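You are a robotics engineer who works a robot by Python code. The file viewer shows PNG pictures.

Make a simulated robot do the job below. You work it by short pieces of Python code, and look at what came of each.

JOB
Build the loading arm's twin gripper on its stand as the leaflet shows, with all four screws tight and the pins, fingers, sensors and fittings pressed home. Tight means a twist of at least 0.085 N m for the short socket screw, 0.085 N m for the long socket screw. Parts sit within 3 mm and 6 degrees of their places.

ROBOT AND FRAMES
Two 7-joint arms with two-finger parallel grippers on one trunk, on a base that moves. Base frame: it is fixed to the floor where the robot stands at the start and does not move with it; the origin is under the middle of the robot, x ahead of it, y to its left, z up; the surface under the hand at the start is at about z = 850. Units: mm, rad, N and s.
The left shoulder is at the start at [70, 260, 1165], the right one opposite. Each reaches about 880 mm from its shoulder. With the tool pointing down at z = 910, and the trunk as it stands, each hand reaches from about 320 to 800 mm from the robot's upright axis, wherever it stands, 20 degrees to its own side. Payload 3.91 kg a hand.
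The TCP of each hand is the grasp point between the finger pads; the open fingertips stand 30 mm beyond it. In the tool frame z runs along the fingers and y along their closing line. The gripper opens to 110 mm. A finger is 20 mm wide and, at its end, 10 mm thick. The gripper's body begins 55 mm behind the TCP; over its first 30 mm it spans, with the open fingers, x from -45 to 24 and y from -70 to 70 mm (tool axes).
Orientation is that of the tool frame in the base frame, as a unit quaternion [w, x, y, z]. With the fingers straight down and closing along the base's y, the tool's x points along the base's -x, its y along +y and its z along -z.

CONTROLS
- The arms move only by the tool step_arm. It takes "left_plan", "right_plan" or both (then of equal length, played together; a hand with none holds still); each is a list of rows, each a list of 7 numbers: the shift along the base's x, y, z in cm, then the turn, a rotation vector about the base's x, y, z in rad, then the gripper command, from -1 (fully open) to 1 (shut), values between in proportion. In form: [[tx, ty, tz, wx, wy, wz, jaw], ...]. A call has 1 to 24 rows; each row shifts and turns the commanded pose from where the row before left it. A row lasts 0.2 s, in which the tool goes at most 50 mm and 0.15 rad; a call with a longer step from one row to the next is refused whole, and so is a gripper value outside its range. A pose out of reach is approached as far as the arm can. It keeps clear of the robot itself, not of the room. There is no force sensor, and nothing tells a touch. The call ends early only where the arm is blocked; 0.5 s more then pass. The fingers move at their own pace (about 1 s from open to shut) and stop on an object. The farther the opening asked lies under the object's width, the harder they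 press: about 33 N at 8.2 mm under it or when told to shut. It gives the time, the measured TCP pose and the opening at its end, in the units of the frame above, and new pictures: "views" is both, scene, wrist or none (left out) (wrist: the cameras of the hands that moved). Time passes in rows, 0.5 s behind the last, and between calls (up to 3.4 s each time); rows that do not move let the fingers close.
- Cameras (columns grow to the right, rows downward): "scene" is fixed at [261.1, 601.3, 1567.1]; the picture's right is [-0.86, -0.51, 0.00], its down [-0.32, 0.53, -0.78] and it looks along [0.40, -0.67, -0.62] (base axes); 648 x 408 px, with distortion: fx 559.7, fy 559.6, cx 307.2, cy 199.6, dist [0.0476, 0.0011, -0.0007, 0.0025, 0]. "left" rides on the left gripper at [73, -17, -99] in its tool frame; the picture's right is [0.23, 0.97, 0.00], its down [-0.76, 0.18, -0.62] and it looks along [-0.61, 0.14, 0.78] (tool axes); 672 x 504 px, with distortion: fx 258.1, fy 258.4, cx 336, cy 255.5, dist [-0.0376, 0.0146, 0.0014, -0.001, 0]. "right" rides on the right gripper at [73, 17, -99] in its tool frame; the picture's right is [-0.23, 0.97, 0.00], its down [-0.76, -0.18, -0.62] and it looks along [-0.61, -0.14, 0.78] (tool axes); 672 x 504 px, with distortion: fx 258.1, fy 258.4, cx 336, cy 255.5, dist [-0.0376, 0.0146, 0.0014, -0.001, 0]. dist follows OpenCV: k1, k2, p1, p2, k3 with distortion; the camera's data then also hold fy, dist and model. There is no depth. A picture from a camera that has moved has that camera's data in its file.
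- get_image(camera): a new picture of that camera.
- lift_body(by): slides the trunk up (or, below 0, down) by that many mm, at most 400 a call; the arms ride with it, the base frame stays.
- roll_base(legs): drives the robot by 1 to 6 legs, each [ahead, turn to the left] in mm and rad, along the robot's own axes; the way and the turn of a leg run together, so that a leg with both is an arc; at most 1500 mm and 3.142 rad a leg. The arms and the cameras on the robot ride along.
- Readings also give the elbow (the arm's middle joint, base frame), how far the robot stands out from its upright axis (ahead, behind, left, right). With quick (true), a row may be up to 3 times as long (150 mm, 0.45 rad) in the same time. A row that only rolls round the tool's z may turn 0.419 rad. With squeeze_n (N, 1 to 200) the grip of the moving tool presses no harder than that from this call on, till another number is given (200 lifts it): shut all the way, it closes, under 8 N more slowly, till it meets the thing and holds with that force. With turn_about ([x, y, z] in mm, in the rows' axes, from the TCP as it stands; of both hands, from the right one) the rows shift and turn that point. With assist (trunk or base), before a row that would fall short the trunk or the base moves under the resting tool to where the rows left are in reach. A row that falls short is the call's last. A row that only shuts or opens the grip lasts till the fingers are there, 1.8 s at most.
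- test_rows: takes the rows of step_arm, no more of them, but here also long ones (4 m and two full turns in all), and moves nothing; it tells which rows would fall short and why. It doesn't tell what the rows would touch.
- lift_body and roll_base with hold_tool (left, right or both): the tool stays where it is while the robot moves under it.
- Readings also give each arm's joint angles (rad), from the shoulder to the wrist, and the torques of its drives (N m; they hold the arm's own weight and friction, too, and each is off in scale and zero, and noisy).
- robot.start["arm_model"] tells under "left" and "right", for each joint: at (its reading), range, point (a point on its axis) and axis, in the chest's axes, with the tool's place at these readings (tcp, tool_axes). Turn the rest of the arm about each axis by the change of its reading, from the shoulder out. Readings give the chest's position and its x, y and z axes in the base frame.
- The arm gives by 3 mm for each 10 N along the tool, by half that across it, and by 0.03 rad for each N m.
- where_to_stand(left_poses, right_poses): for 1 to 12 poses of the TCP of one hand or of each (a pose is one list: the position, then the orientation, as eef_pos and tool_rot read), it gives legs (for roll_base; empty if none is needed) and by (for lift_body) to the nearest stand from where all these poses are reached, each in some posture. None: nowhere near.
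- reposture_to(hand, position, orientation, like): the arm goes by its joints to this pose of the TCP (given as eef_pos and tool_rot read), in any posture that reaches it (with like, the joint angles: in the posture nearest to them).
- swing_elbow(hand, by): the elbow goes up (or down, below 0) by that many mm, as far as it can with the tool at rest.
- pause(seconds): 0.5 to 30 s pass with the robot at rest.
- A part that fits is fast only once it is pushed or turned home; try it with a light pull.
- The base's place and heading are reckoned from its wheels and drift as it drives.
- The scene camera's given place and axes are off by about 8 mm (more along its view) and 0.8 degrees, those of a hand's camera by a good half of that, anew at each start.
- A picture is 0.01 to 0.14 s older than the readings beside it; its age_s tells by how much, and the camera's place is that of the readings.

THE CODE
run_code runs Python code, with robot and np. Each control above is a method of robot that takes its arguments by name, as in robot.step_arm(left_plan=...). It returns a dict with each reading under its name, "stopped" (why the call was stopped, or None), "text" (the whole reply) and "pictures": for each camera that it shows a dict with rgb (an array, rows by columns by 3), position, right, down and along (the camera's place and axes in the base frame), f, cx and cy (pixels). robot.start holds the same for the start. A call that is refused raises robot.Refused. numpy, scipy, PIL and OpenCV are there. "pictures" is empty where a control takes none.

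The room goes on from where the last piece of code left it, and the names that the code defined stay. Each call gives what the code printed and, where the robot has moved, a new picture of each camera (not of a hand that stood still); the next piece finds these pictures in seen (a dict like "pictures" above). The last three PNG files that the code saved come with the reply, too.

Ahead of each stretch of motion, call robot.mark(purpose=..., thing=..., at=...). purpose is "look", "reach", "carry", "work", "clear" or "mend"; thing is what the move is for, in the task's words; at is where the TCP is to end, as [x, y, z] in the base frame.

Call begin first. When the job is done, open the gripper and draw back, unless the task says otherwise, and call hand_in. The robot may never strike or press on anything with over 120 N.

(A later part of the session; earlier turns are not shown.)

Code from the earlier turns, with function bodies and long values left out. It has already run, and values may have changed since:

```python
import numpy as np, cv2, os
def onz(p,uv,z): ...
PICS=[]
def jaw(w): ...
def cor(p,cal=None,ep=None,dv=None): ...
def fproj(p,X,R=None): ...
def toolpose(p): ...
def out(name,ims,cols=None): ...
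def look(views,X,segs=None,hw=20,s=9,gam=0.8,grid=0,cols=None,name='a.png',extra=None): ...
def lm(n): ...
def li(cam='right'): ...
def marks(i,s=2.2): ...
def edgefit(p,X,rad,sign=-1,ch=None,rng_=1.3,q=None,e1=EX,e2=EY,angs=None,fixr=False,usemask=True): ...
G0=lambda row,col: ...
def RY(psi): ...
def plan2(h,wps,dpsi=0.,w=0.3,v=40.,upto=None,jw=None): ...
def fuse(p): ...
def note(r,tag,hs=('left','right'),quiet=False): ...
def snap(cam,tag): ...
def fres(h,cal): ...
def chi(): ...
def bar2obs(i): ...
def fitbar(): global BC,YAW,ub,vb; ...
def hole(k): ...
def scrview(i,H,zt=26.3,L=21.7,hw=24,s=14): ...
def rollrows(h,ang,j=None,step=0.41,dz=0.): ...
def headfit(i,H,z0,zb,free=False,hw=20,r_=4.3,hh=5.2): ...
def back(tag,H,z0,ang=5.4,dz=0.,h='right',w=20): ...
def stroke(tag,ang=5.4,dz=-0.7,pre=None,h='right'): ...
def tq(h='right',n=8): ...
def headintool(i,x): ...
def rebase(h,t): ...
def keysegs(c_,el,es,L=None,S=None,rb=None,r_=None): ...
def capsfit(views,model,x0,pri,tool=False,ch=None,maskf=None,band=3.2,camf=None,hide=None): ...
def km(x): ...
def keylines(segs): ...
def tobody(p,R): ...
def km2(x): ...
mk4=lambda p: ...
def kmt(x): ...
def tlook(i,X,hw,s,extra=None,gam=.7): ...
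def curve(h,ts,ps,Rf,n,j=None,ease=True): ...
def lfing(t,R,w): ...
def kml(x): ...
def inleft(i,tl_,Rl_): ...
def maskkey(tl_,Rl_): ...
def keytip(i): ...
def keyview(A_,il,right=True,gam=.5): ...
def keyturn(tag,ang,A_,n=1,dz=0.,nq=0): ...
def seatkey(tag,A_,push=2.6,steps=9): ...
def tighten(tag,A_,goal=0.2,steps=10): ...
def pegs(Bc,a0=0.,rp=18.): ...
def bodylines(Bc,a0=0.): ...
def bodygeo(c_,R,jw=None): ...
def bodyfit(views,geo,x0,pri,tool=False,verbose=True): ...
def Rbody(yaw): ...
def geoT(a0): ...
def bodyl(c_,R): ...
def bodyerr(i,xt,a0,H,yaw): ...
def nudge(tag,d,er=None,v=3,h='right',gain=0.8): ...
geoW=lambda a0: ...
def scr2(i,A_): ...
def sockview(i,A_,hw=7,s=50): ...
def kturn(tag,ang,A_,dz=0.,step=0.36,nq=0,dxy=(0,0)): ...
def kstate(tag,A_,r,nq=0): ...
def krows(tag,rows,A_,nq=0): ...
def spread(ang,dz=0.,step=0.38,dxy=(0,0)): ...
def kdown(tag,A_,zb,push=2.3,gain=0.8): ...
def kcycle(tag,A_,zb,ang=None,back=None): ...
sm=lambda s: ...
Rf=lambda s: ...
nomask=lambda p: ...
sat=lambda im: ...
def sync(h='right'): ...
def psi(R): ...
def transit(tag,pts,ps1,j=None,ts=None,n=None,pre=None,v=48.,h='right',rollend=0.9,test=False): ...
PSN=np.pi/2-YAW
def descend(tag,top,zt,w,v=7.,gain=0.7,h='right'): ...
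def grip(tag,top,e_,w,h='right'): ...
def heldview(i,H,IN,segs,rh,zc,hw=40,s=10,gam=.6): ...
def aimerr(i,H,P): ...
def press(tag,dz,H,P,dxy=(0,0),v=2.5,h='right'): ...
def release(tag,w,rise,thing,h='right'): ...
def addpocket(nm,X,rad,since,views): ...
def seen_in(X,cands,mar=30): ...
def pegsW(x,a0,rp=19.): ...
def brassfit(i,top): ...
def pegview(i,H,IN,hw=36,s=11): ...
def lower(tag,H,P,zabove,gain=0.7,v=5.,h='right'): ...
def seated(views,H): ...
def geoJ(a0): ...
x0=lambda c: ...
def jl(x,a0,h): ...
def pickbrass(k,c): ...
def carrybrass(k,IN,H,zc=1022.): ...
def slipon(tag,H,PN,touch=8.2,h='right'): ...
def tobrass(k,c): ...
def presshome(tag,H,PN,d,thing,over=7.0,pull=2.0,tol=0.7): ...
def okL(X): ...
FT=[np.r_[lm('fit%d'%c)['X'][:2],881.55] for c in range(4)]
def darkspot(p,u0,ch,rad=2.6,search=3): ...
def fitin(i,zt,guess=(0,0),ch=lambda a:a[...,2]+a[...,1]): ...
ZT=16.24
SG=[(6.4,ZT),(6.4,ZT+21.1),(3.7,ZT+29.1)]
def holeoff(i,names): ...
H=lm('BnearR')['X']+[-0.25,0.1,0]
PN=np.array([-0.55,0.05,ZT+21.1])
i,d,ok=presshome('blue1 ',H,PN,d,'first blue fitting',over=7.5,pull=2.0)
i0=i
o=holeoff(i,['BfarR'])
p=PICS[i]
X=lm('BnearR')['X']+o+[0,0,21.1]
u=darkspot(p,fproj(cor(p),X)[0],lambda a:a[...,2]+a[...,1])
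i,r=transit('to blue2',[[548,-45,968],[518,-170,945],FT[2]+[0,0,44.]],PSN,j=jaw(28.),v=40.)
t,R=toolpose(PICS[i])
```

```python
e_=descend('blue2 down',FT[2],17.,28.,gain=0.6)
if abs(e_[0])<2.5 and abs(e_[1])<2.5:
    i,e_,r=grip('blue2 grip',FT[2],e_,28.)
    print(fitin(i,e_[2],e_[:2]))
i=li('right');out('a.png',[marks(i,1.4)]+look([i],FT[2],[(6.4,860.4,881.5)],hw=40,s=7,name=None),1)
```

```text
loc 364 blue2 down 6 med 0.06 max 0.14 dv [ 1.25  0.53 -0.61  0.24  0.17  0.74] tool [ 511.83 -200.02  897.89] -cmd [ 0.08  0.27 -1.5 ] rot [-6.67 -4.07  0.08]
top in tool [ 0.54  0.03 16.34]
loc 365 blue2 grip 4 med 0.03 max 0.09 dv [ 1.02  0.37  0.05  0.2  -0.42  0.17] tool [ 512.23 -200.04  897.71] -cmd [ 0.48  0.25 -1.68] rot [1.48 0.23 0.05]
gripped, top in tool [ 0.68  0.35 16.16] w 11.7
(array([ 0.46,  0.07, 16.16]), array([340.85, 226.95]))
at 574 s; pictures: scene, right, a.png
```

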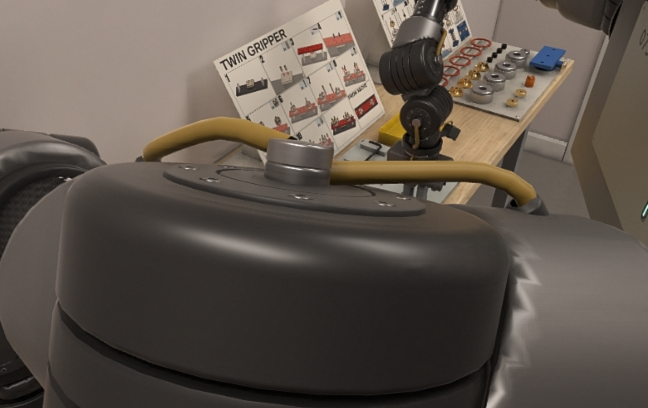

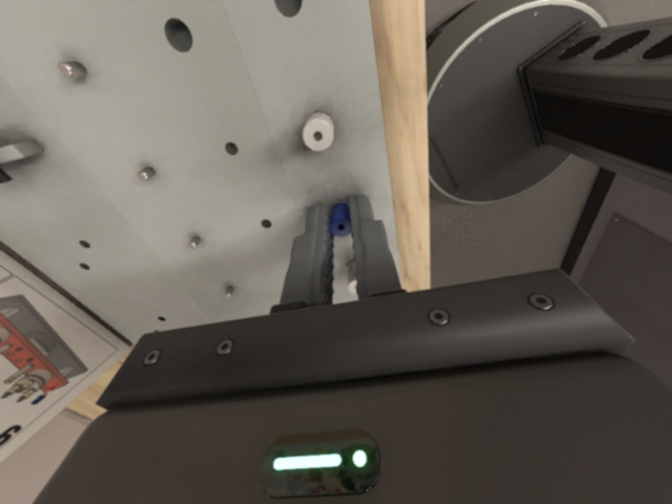

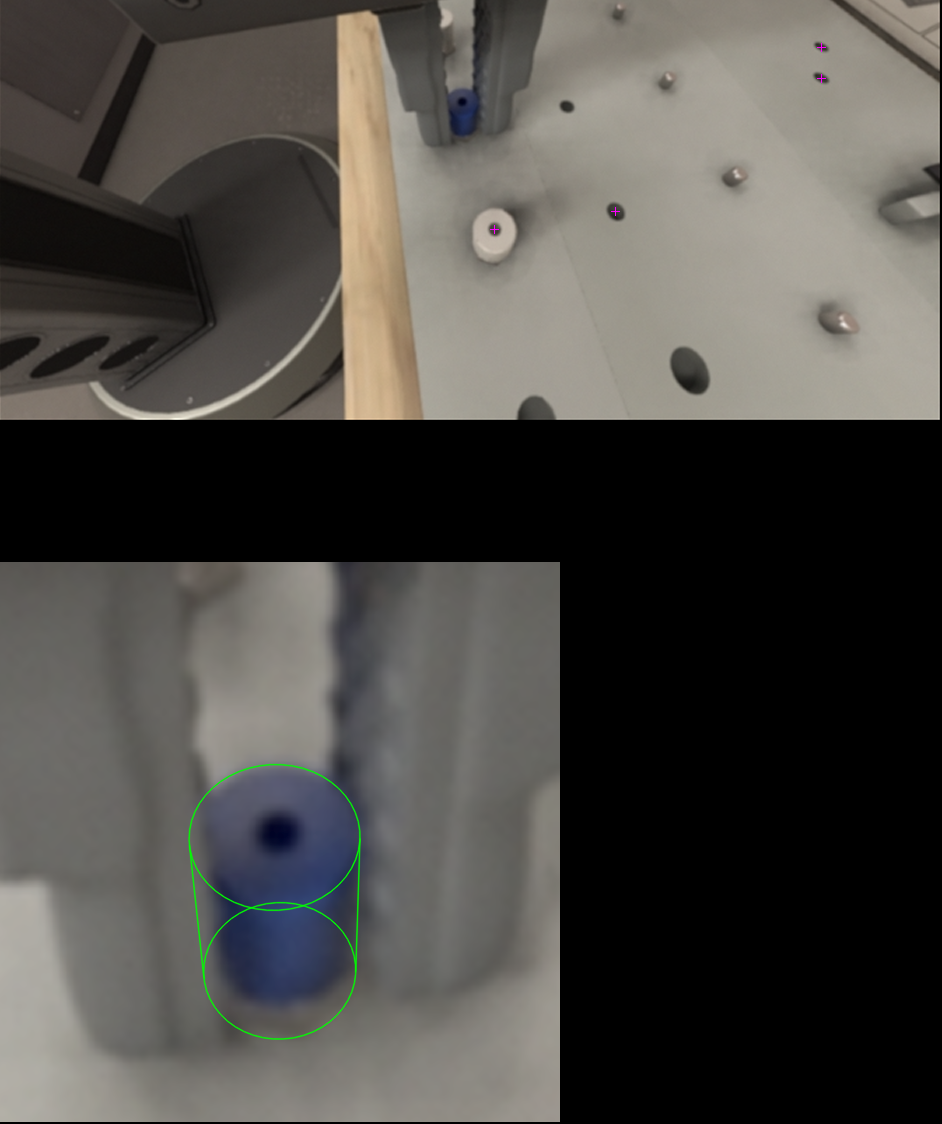

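```python
lm('fit2')['until']=364
ZT=16.16;PN=np.array([0.6,0.07,ZT+21.1]);H=lm('BnearL')['X'].copy()
t,R=sync()
tgt=H+[0,0,28.]-RY(PSN)@PN
robot.mark(purpose='carry',thing='second blue fitting',at=[float(x) for x in H-RY(PSN)@PN])
up=[[0,0,.4,0,0,0,1.],[0,0,1.4,0,0,0,1.]]
res=transit('blue2 carry',[[514,-185,960],[535,-40,1030],[560,130,1040],[578,243,1035],tgt+[0,0.5,38],tgt],PSN,pre=up,v=40.)
i,r=res
print(r['right_width'],fitin(i,ZT,PN[:2]));d,t,R=aimerr(i,H,PN);holeoff(i,['BnearL','BfarL'])
SG=[(6.4,ZT),(6.4,ZT+21.1),(3.5,ZT+30.1)]
out('a.png',[marks(i,1.4)]+[np.hstack(heldview(i,H,PN,SG,3.75,42,hw=42,s=6))],1)
```

```text
right max step 4.56 0.0
blue2 carry right cmd [581.2 255.2 972.9] d [-0.2 -1.1  1.8] dr(mrad) [ 1.  1. -1.] w 11.7 q [ 1.64 -0.28 -2.06  1.09 -1.14  0.29  1.85] camd [ 0.76 -0.3   0.48]
loc 366 blue2 carry 31 med 0.17 max 0.58 dv [ 0.47  0.6  -0.24  0.02 -0.74  1.69] tool [581.69 253.82 973.8 ] -cmd [ 0.46 -1.39  0.88] rot [ 0.45 -0.18  0.22]
11.7 (array([ 0.45,  0.12, 16.16]), array([340.95, 226.95]))
  to go [ -0.47   1.37 -28.88] tilt [0.2 0.4]
  hole offsets []
at 578 s; pictures: scene, right, a.png
```

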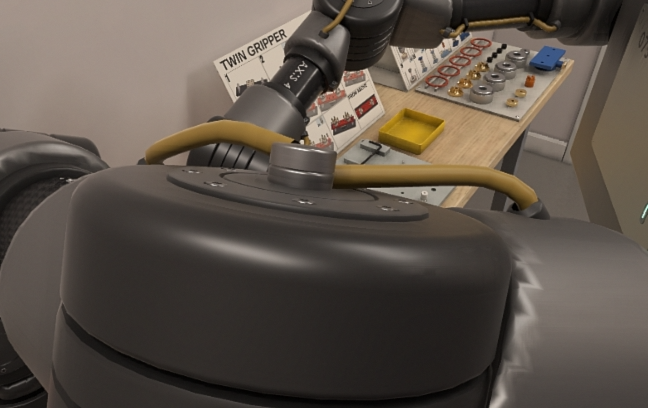

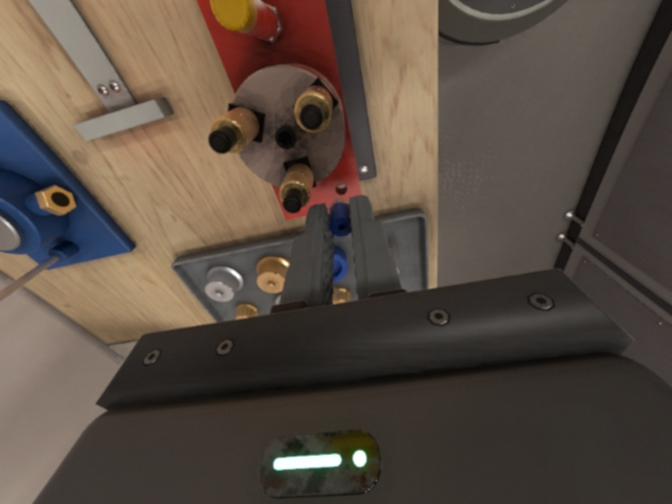

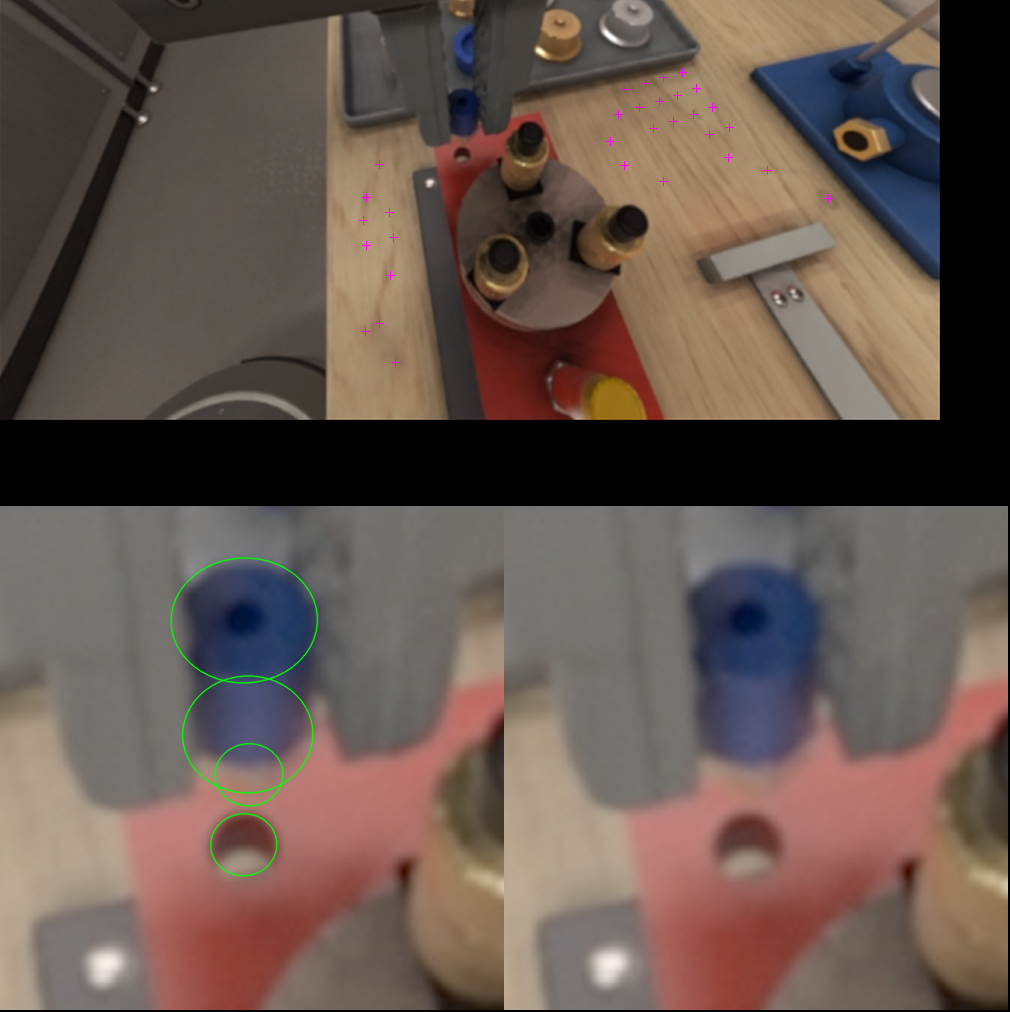

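```python
l=lm('BnearL');f_=edgefit(PICS[i],l['X'],3.8,-1,lambda a:a[...,0]-a[...,1],usemask=False);print(f_)
if f_ is not None and f_[3]>0.8 and np.linalg.norm(f_[0]-l['X'])<0.7: H=(f_[0]*2+l['X'])/3
l['until']=i
i,d,r,ok=slipon('blue2 ',H,PN,touch=8.6);print(ok,fitin(i,ZT,PN[:2]))
out('a.png',[np.hstack(heldview(i,H,PN,SG,3.75,42,hw=42,s=6))],1)
```

```text
(array([581.02, 254.35, 907.66]), np.float64(3.886642635439686), 0.10526714541419158, 1.0)
blue2 d n 28 to go [ -1.12  -0.27 -10.87] t-cmd [ 1.4  -0.75  0.95] tilt [1.1 0.2] tq [23.82, 4.02, 5.45, -2.09] 11.7 
blue2 e n 28 to go [ 1.13 -0.62 -6.95] t-cmd [-0.33 -0.25  1.5 ] tilt [ 2.  -0.3] tq [23.26, 2.9, 5.32, -1.38] 11.7 
True (array([ 0.46,  0.34, 16.16]), array([341.35, 226.85]))
at 580 s; pictures: scene, right, a.png
```

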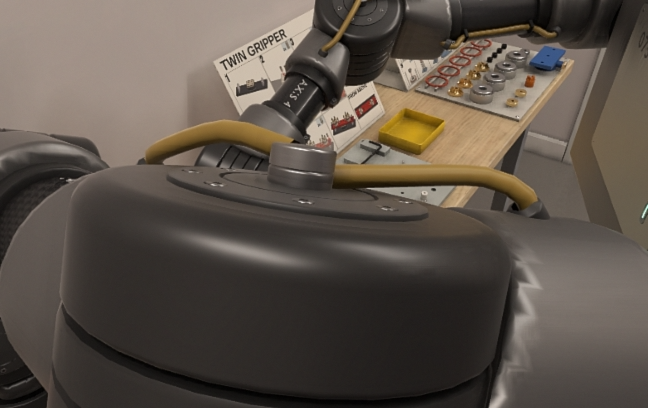

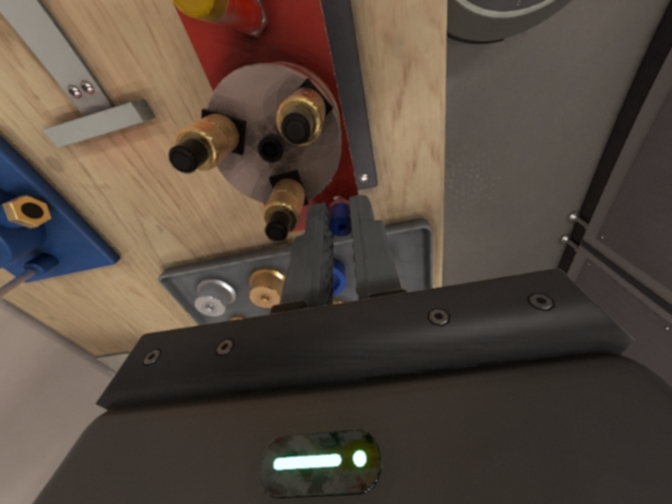

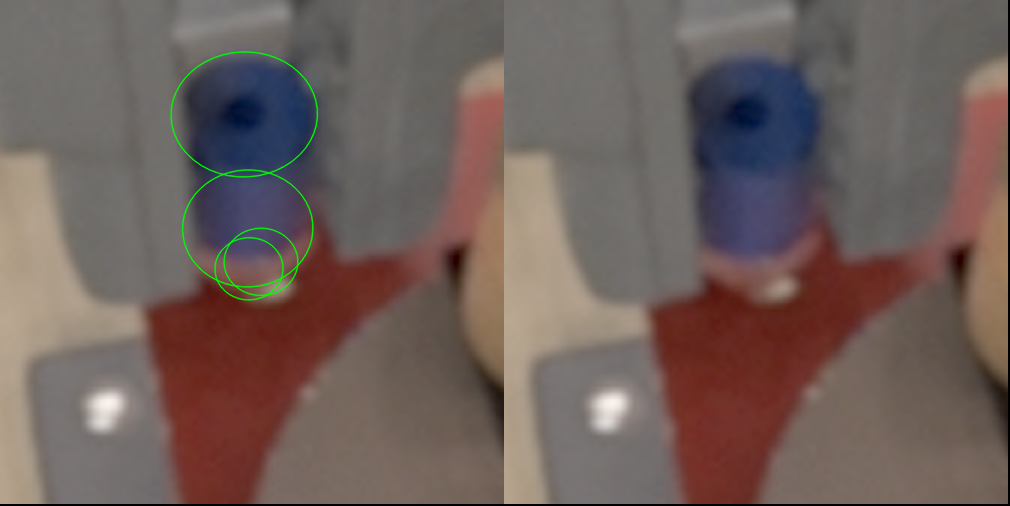

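```python
i,d,r=press('blue2 f',-0.5,H,PN,dxy=d[:2]*0.75);print(fitin(i,ZT,PN[:2]))
SG=[(6.4,ZT),(6.4,ZT+21.1),(3.5,ZT+27.1)]
out('a.png',[np.hstack(heldview(i,H,PN,SG,3.75,42,hw=32,s=8))],1)
```

```text
blue2 f n 27 to go [ 0.46  0.48 -6.71] t-cmd [-0.43 -0.91  1.76] tilt [-0.1  0.2] tq [23.29, 4.0, 5.15, -1.72] 11.7 
(array([ 0.43,  0.17, 16.16]), array([341.05, 226.95]))
at 581 s; pictures: scene, a.png
```

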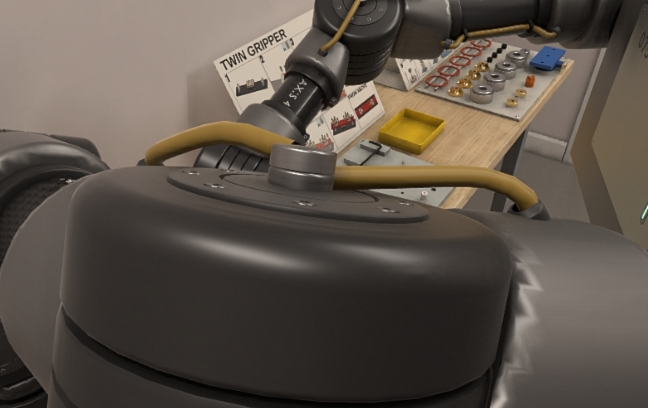

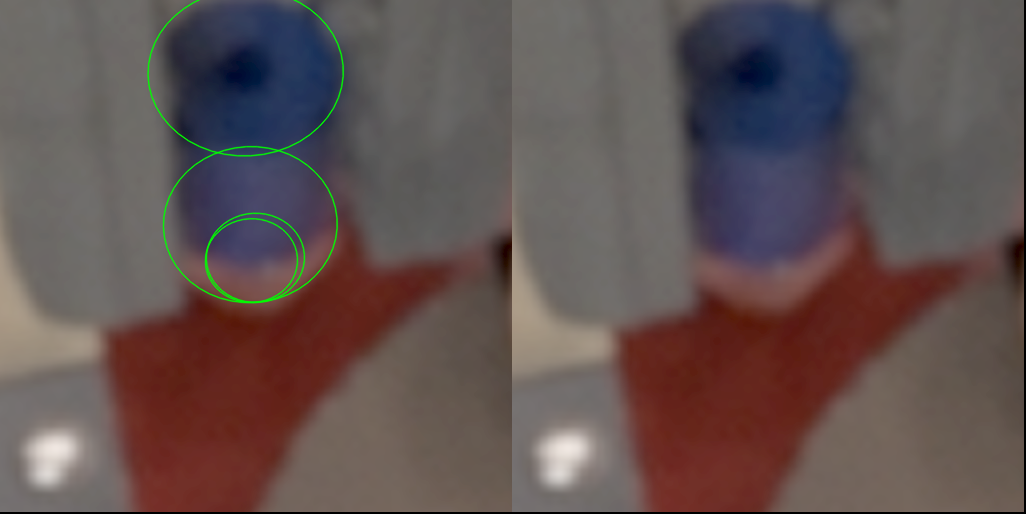

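```python
i,d,r=press('blue2 g',-3.8,H,PN,dxy=d[:2]*0.6,v=1.7);print(fitin(i,ZT,PN[:2]))
out('a.png',[np.hstack(heldview(i,H,PN,SG,3.75,42,hw=32,s=8))],1)
```

```text
blue2 g n 28 to go [-0.13 -0.02 -2.64] t-cmd [-0.13 -0.69  1.49] tilt [0.5 0.1] tq [23.61, 3.03, 4.4, -2.3] 11.7 
(array([ 0.48,  0.24, 16.16]), array([341.15, 226.85]))
at 582 s; pictures: scene, right, a.png
```

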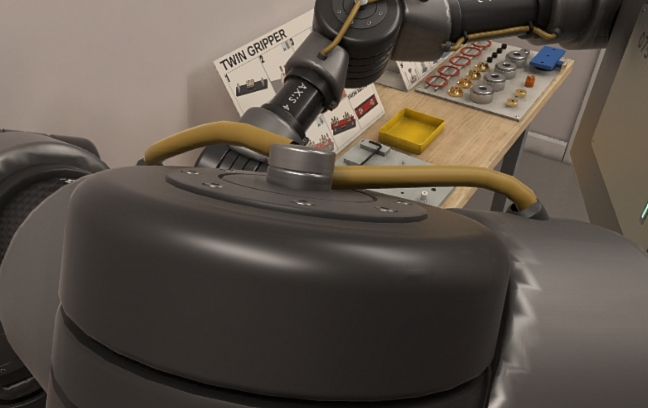

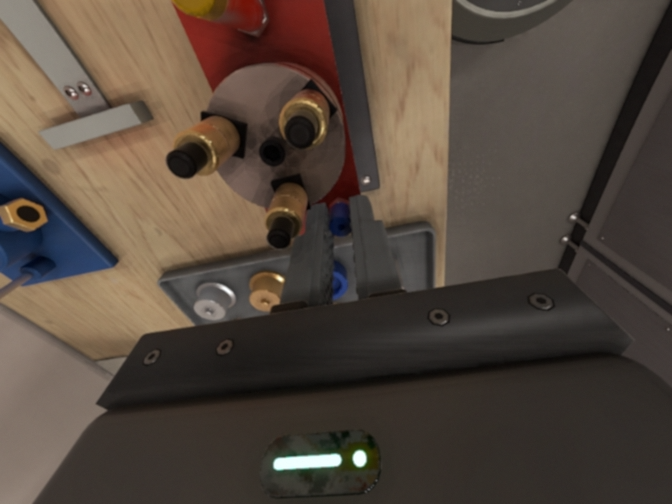

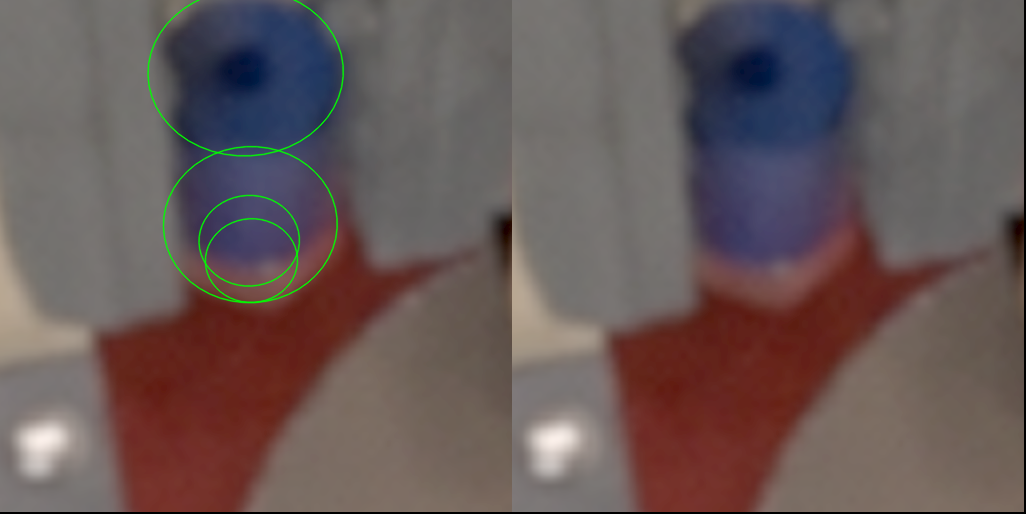

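```python
i,d,ok=presshome('blue2 ',H,PN,d,'second blue fitting',over=7.3,pull=2.2)
for k in (i-1,i): print(fitin(k,ZT,PN[:2]))
out('a.png',[np.hstack(heldview(k,H,PN,SG[:2],3.75,40,hw=36,s=7)) for k in (i-1,i)],1)
```

```text
blue2 p n 27 to go [ 0.09 -0.08  0.06] t-cmd [-0.46 -0.76  8.74] tilt [3.1 3.7] tq [16.63, 3.14, 2.09, -2.04] 11.7 
blue2 t n 28 to go [ 0.09 -0.19  0.12] t-cmd [-0.38 -0.57 -0.77] tilt [1.1 1.4] tq [26.13, 4.53, 5.19, -3.19] 11.7 
holds
(array([ 0.47,  0.29, 16.16]), array([341.25, 226.85]))
(array([ 0.51,  0.13, 16.16]), array([340.95, 226.85]))
at 584 s; pictures: scene, a.png
```

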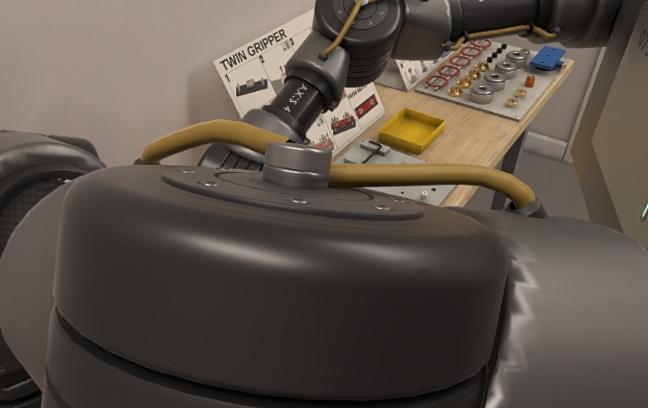

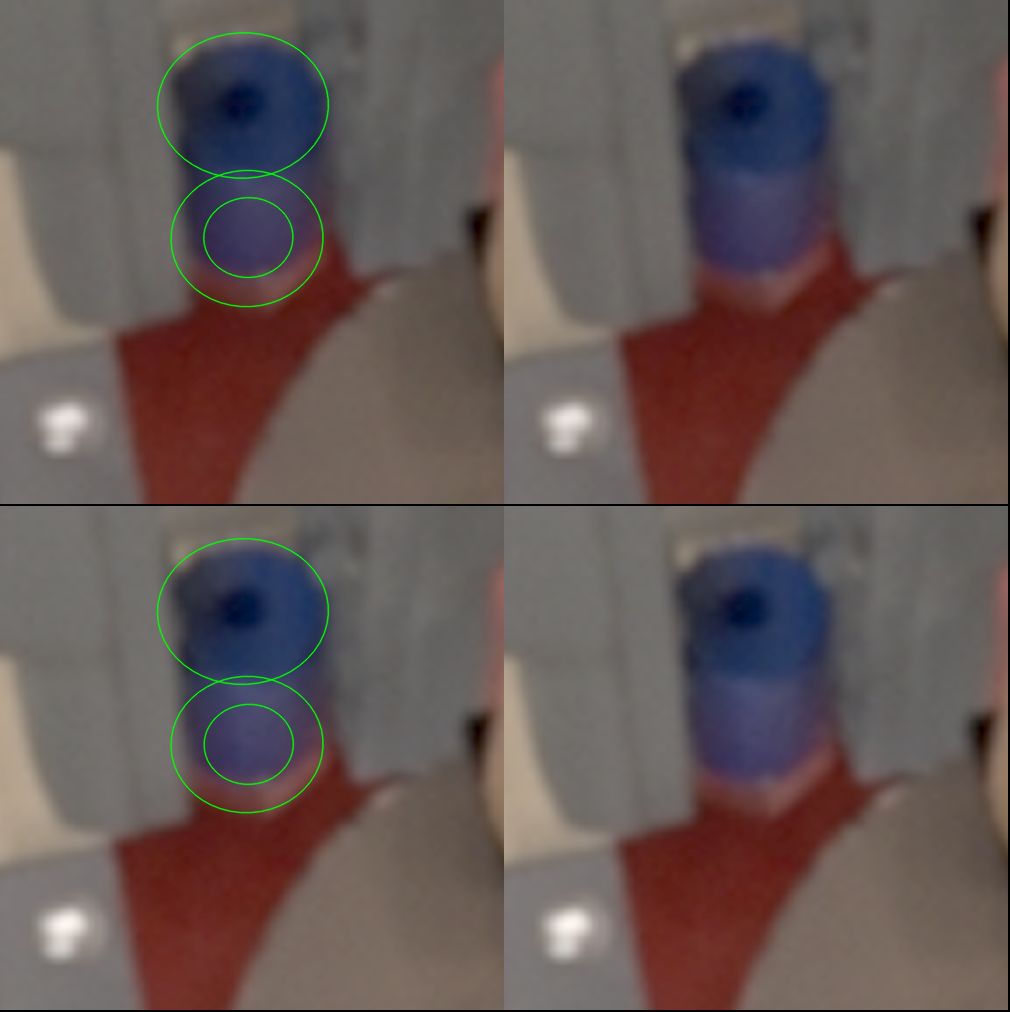

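```python
i,r=release('blue2 off',20.,40.,'second blue fitting')
i0=i;p=PICS[i];X=H+[0,0,21.1];u=darkspot(p,fproj(cor(p),X)[0],lambda a:a[...,2]+a[...,1]);print('top seen at',onz(cor(p),u,X[2])-X)
t,R=sync()
robot.mark(purpose='reach',thing='first grey fitting',at=[515.9,-154.8,898.5])
i,r=transit('to grey1',[t+[0,0,24],[572,225,1026],[545,60,1026],[522,-100,985],FT[1]+[0,0,44.]],PSN,j=jaw(24.),v=42.)
t,R=toolpose(PICS[i]);print('top in tool',R.T@(FT[1]-t))
out('a.png',look([i0],H,[(6.4,907.66,928.76)],hw=60,s=5,name=None)+[marks(i,1.3)],1)
```

```text
loc 373 blue2 off 31 med 0.16 max 0.38 dv [ 0.2   0.27 -0.5  -0.36 -0.34  1.93] tool [582.05 256.22 988.41] -cmd [0.64 0.49 2.84] rot [-5.75 -4.25  0.68]
top seen at [0.06 0.15 0.  ]
right max step 4.57 0.0
to grey1 right cmd [ 515.9 -154.8  925.5] d [-0.9 -1.1 -1.6] dr(mrad) [0. 6. 4.] w 23.8 q [ 1.55  0.79 -2.13  2.35 -1.15 -0.39  1.9 ] camd [ 0.02  0.11 -1.15]
loc 374 to grey1 5 med 0.07 max 0.11 dv [-0.04 -0.17  0.29 -0.22 -0.08  0.49] tool [ 513.83 -156.59  924.39] -cmd [-2.03 -1.79 -1.16] rot [-0.14  4.43  0.77]
top in tool [-1.99 -2.06 42.83]
at 589 s; pictures: scene, right, a.png
```

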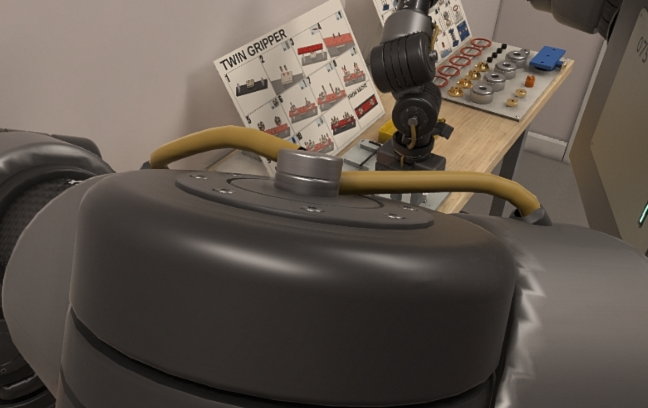

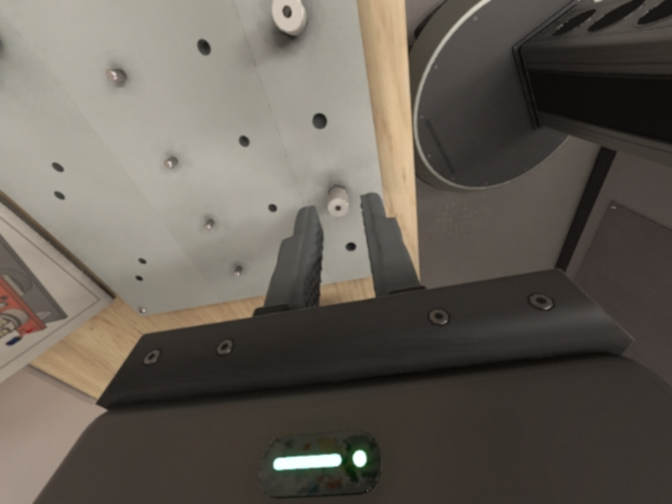

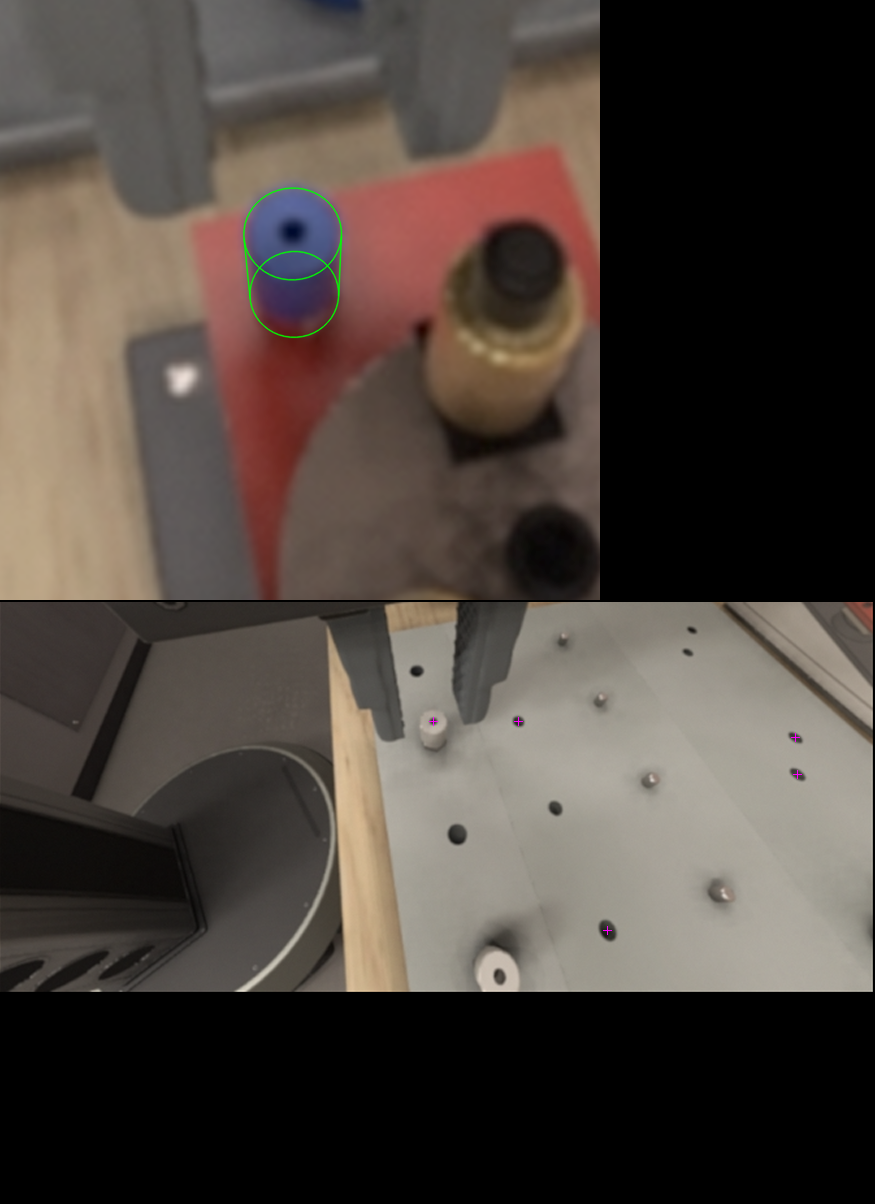

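```python
t,R=sync()
e_=descend('grey1 down',FT[1],17.,24.,gain=0.85)
if abs(e_[0])<2.5 and abs(e_[1])<2.5:
    i,e_,r=grip('grey1 grip',FT[1],e_,24.)
    print(fitin(i,e_[2],e_[:2]))
i=li('right');out('a.png',[marks(i,1.4)]+look([i],FT[1],[(6.4,860.4,881.5)],hw=40,s=7,name=None),1)
```

```text
loc 375 grey1 down 1 med 0.09 max 0.09 dv [ 0.91 -0.22  0.02 -0.11 -0.49 -0.31] tool [ 517.54 -153.42  897.1 ] -cmd [ 1.98  1.64 -1.45] rot [ 2.58 -3.97 -1.  ]
top in tool [ 1.56  1.6  15.54]
loc 376 grey1 grip 2 med 0.03 max 0.04 dv [ 0.72  0.19  0.48  0.12 -0.6   0.17] tool [ 516.33 -154.34  897.57] -cmd [ 1.88  0.63 -0.98] rot [ 4.04 -2.86  0.42]
gripped, top in tool [ 0.56  0.45 16.02] w 12.0
(array([ 0.62,  0.05, 16.02]), array([340.75, 226.85]))
at 591 s; pictures: scene, right, a.png
```

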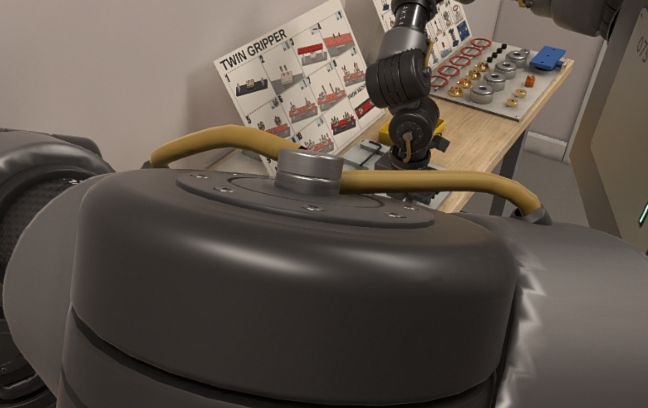

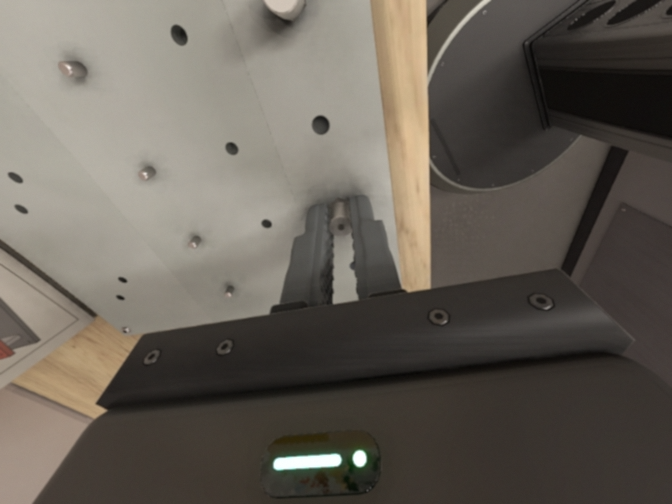

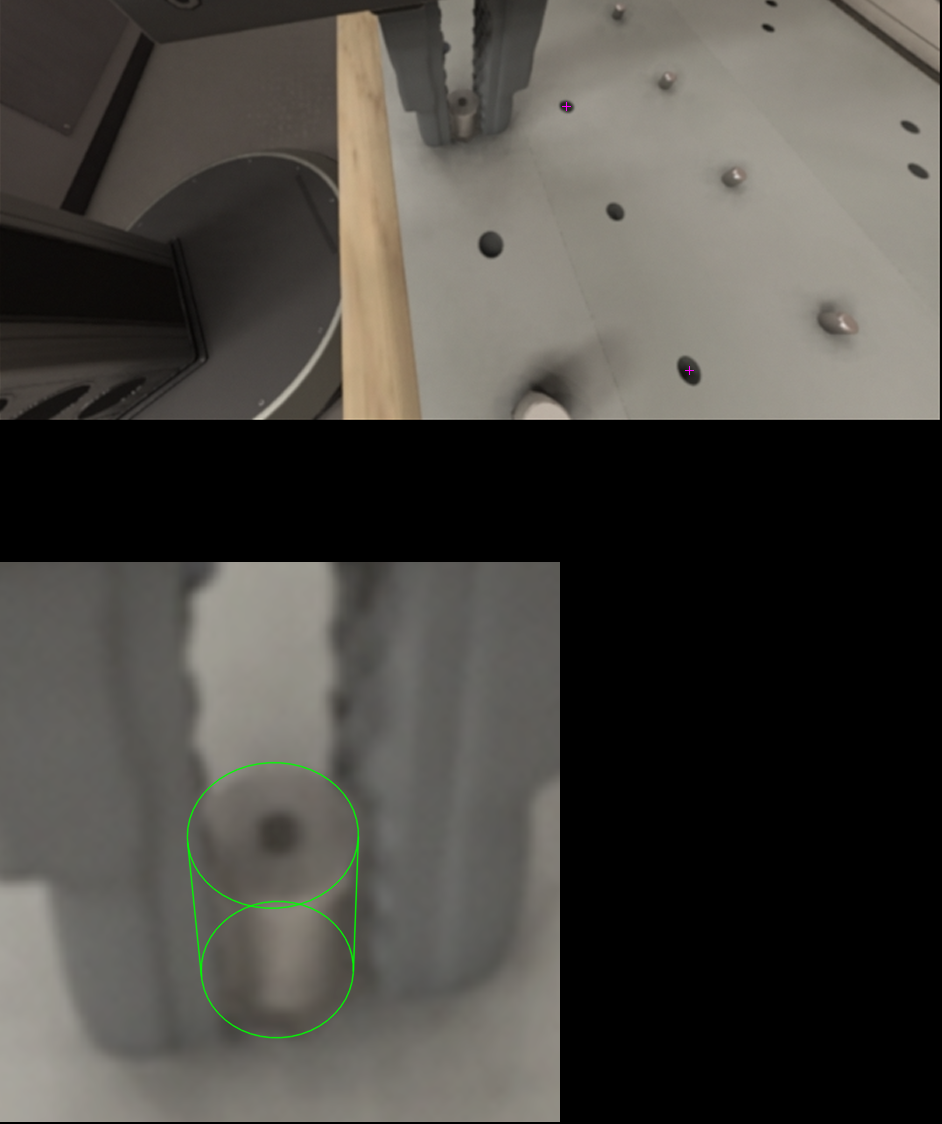

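```python
lm('fit1')['until']=375
ZT=16.05;PN=np.array([0.6,0.1,ZT+21.1]);H=lm('BfarR')['X'].copy()
t,R=sync()
tgt=H+[0,0,26.]-RY(PSN)@PN
robot.mark(purpose='carry',thing='first grey fitting',at=[float(x) for x in H-RY(PSN)@PN])
up=[[0,0,.4,0,0,0,1.],[0,0,1.2,0,0,0,1.]]
i,r=transit('grey1 carry',[[526,-138,950],[578,-45,978],tgt],PSN,pre=up,v=34.)
print(r['right_width'],fitin(i,ZT,PN[:2]));d,t,R=aimerr(i,H,PN);o=holeoff(i,['BfarR'])
p=PICS[i];X=lm('BnearR')['X']+[0,0,21.1];u=darkspot(p,fproj(cor(p),X)[0],lambda a:a[...,2]+a[...,1]);print('blue top seen at',onz(cor(p),u,X[2])-X)
SG=[(6.4,ZT),(6.4,ZT+21.1),(3.5,ZT+27.1)]
out('a.png',[marks(i,1.4)]+[np.hstack(heldview(i,H,PN,SG,3.75,42,hw=42,s=6))],1)
```

```text
right max step 3.76 0.0
grey1 carry right cmd [589.6 -10.5 970.8] d [-0.5 -0.5 -0.1] dr(mrad) [0. 3. 2.] w 11.9 q [ 1.68  0.45 -2.    1.99 -1.18 -0.07  1.94] camd [-0.2   0.94 -0.3 ]
loc 377 grey1 carry 17 med 0.07 max 0.22 dv [ 0.67 -0.18 -0.12 -0.48 -1.39  0.63] tool [589.09 -11.67 970.6 ] -cmd [-0.51 -1.14 -0.2 ] rot [ 1.29 -0.29 -0.02]
11.9 (array([ 0.61, -0.01, 16.05]), array([340.65, 226.85]))
  to go [  0.5    1.09 -25.8 ] tilt [0.3 1.3]
  hole offsets [array([-0.11, -0.11,  0.  ])]
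blue top seen at [-0.41  0.47  0.  ]
at 593 s; pictures: scene, right, a.png
```

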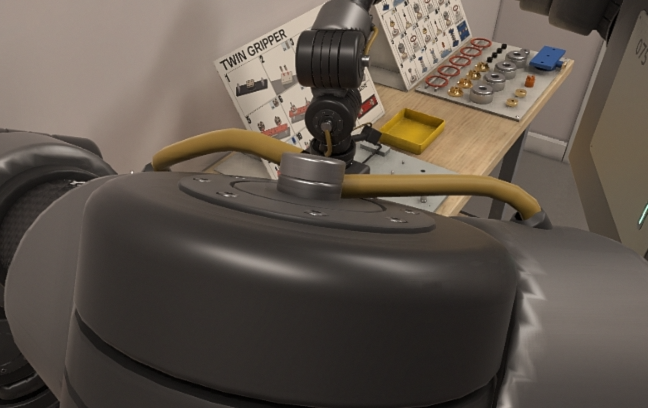

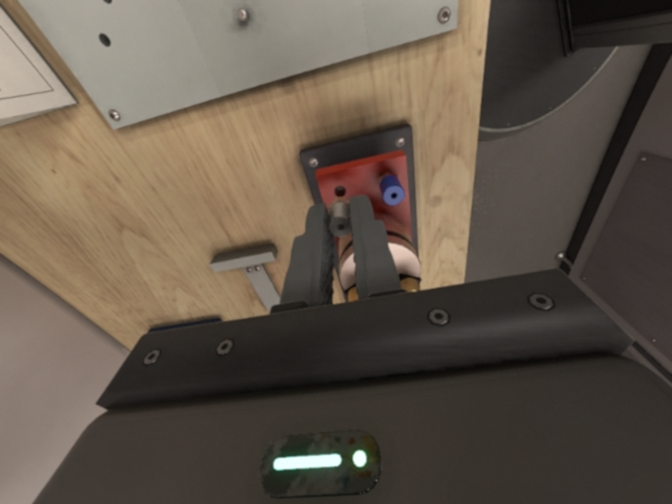

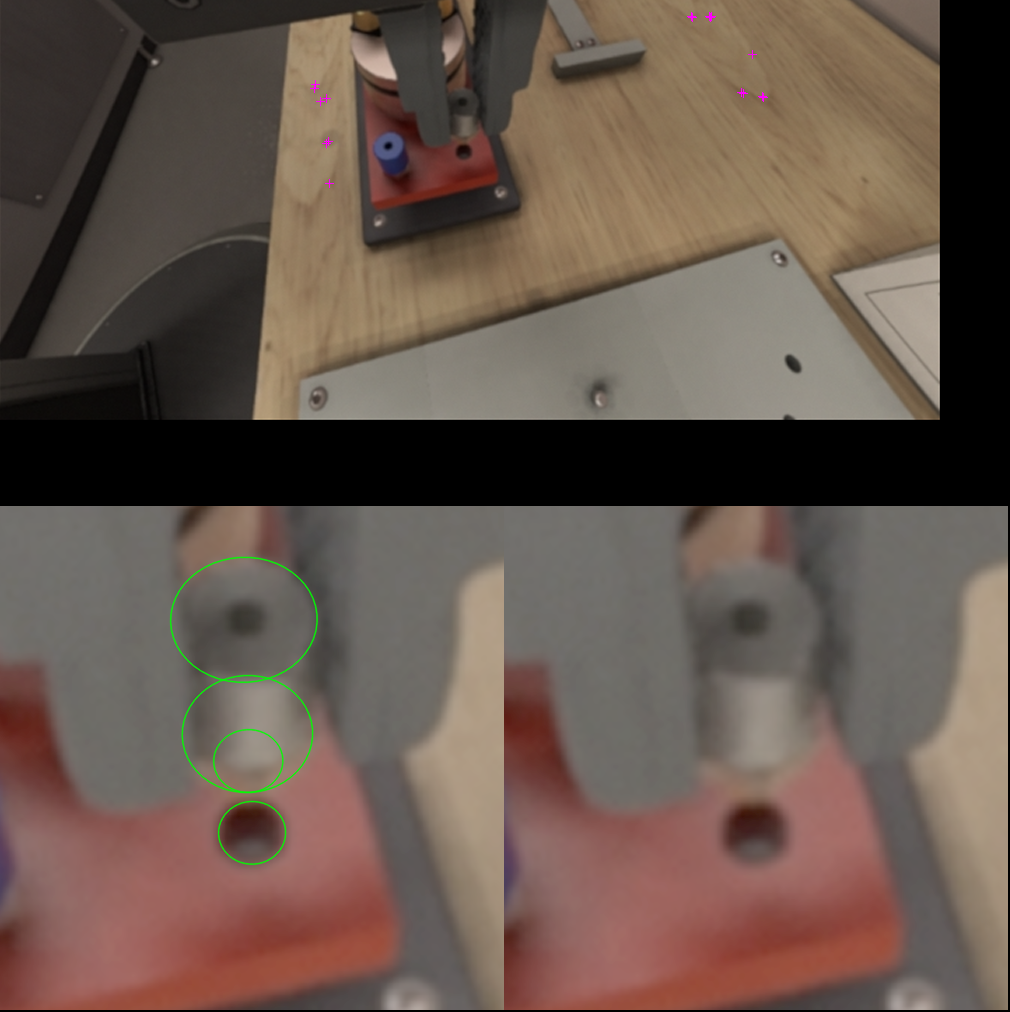

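```python
H=H+o;lm('BfarR')['until']=i
def enter(tag,H,PN):
    i,d,r=lower(tag+'d',H,PN,9.6,gain=0.65,v=4.5)
    i,d,r=lower(tag+'e',H,PN,4.2,gain=0.55,v=1.7)
    for k in range(2):
        if -d[2]<5.3: break
        i,d,r=press(tag+'f%d'%k,0.0,H,PN,d[:2]*0.8)
    return i,d,r,-d[2]<5.3
i,d,r,ok=enter('grey1 ',H,PN);print(ok,fitin(i,ZT,PN[:2]))
out('a.png',[np.hstack(heldview(i,H,PN,SG,3.75,42,hw=42,s=6))],1)
```

```text
grey1 d n 18 to go [  0.76  -0.83 -11.17] t-cmd [-1.14  0.05  1.37] tilt [0.5 0.7] tq [21.62, 3.18, 6.46, 0.15] 11.9 
grey1 e n 17 to go [-0.5  -0.43 -3.49] t-cmd [-0.22  0.09  0.66] tilt [-1.5  1.2] tq [22.03, 2.44, 6.63, 0.1] 11.9 
True (array([ 0.67,  0.01, 16.05]), array([340.65, 226.75]))
at 596 s; pictures: scene, right, a.png
```

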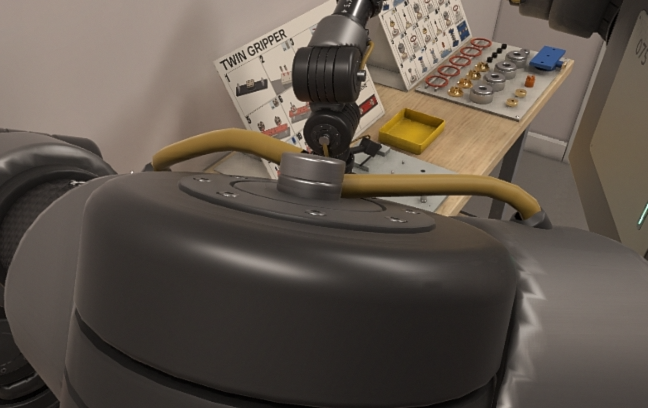

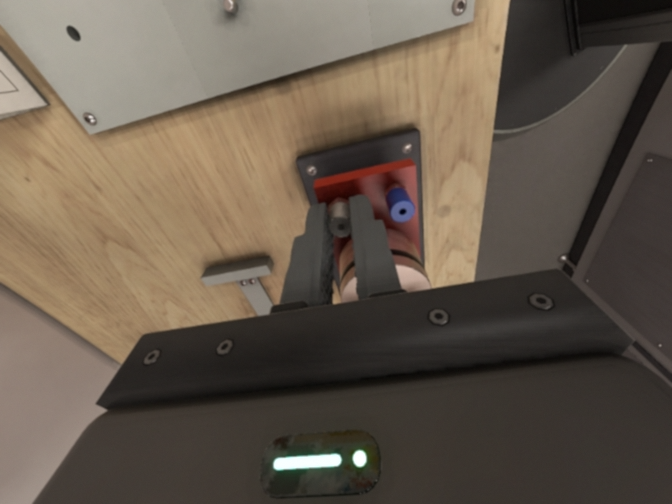

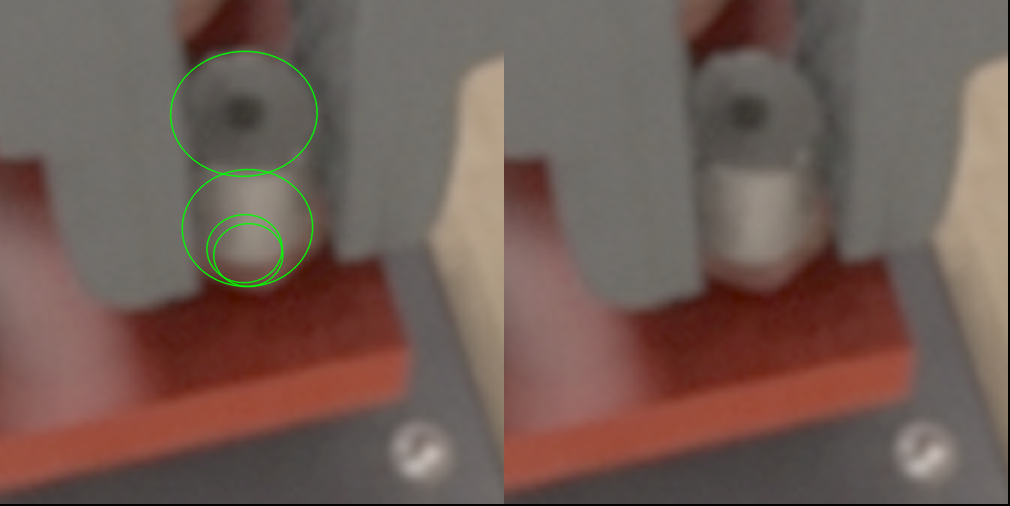

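```python
i,d,ok=presshome('grey1 ',H,PN,d,'first grey fitting',over=7.5,pull=2.2)
for k in (i-1,i): print(fitin(k,ZT,PN[:2]))
out('a.png',[np.hstack(heldview(k,H,PN,SG[:2],3.75,40,hw=36,s=7)) for k in (i-1,i)],1)
```

```text
grey1 p n 17 to go [ 0.02 -0.44  0.3 ] t-cmd [-0.92  0.06  7.87] tilt [3.3 2.4] tq [15.17, 2.42, 3.31, -0.46] 11.9 
grey1 t n 17 to go [-0.07 -0.42  0.17] t-cmd [-0.73  0.1  -1.42] tilt [0.4 0.7] tq [23.19, 3.77, 7.49, 1.61] 11.9 
holds
(array([ 0.81, -0.07, 16.05]), array([340.45, 226.55]))
(array([ 0.68, -0.04, 16.05]), array([340.55, 226.75]))
at 598 s; pictures: scene, right, a.png
```

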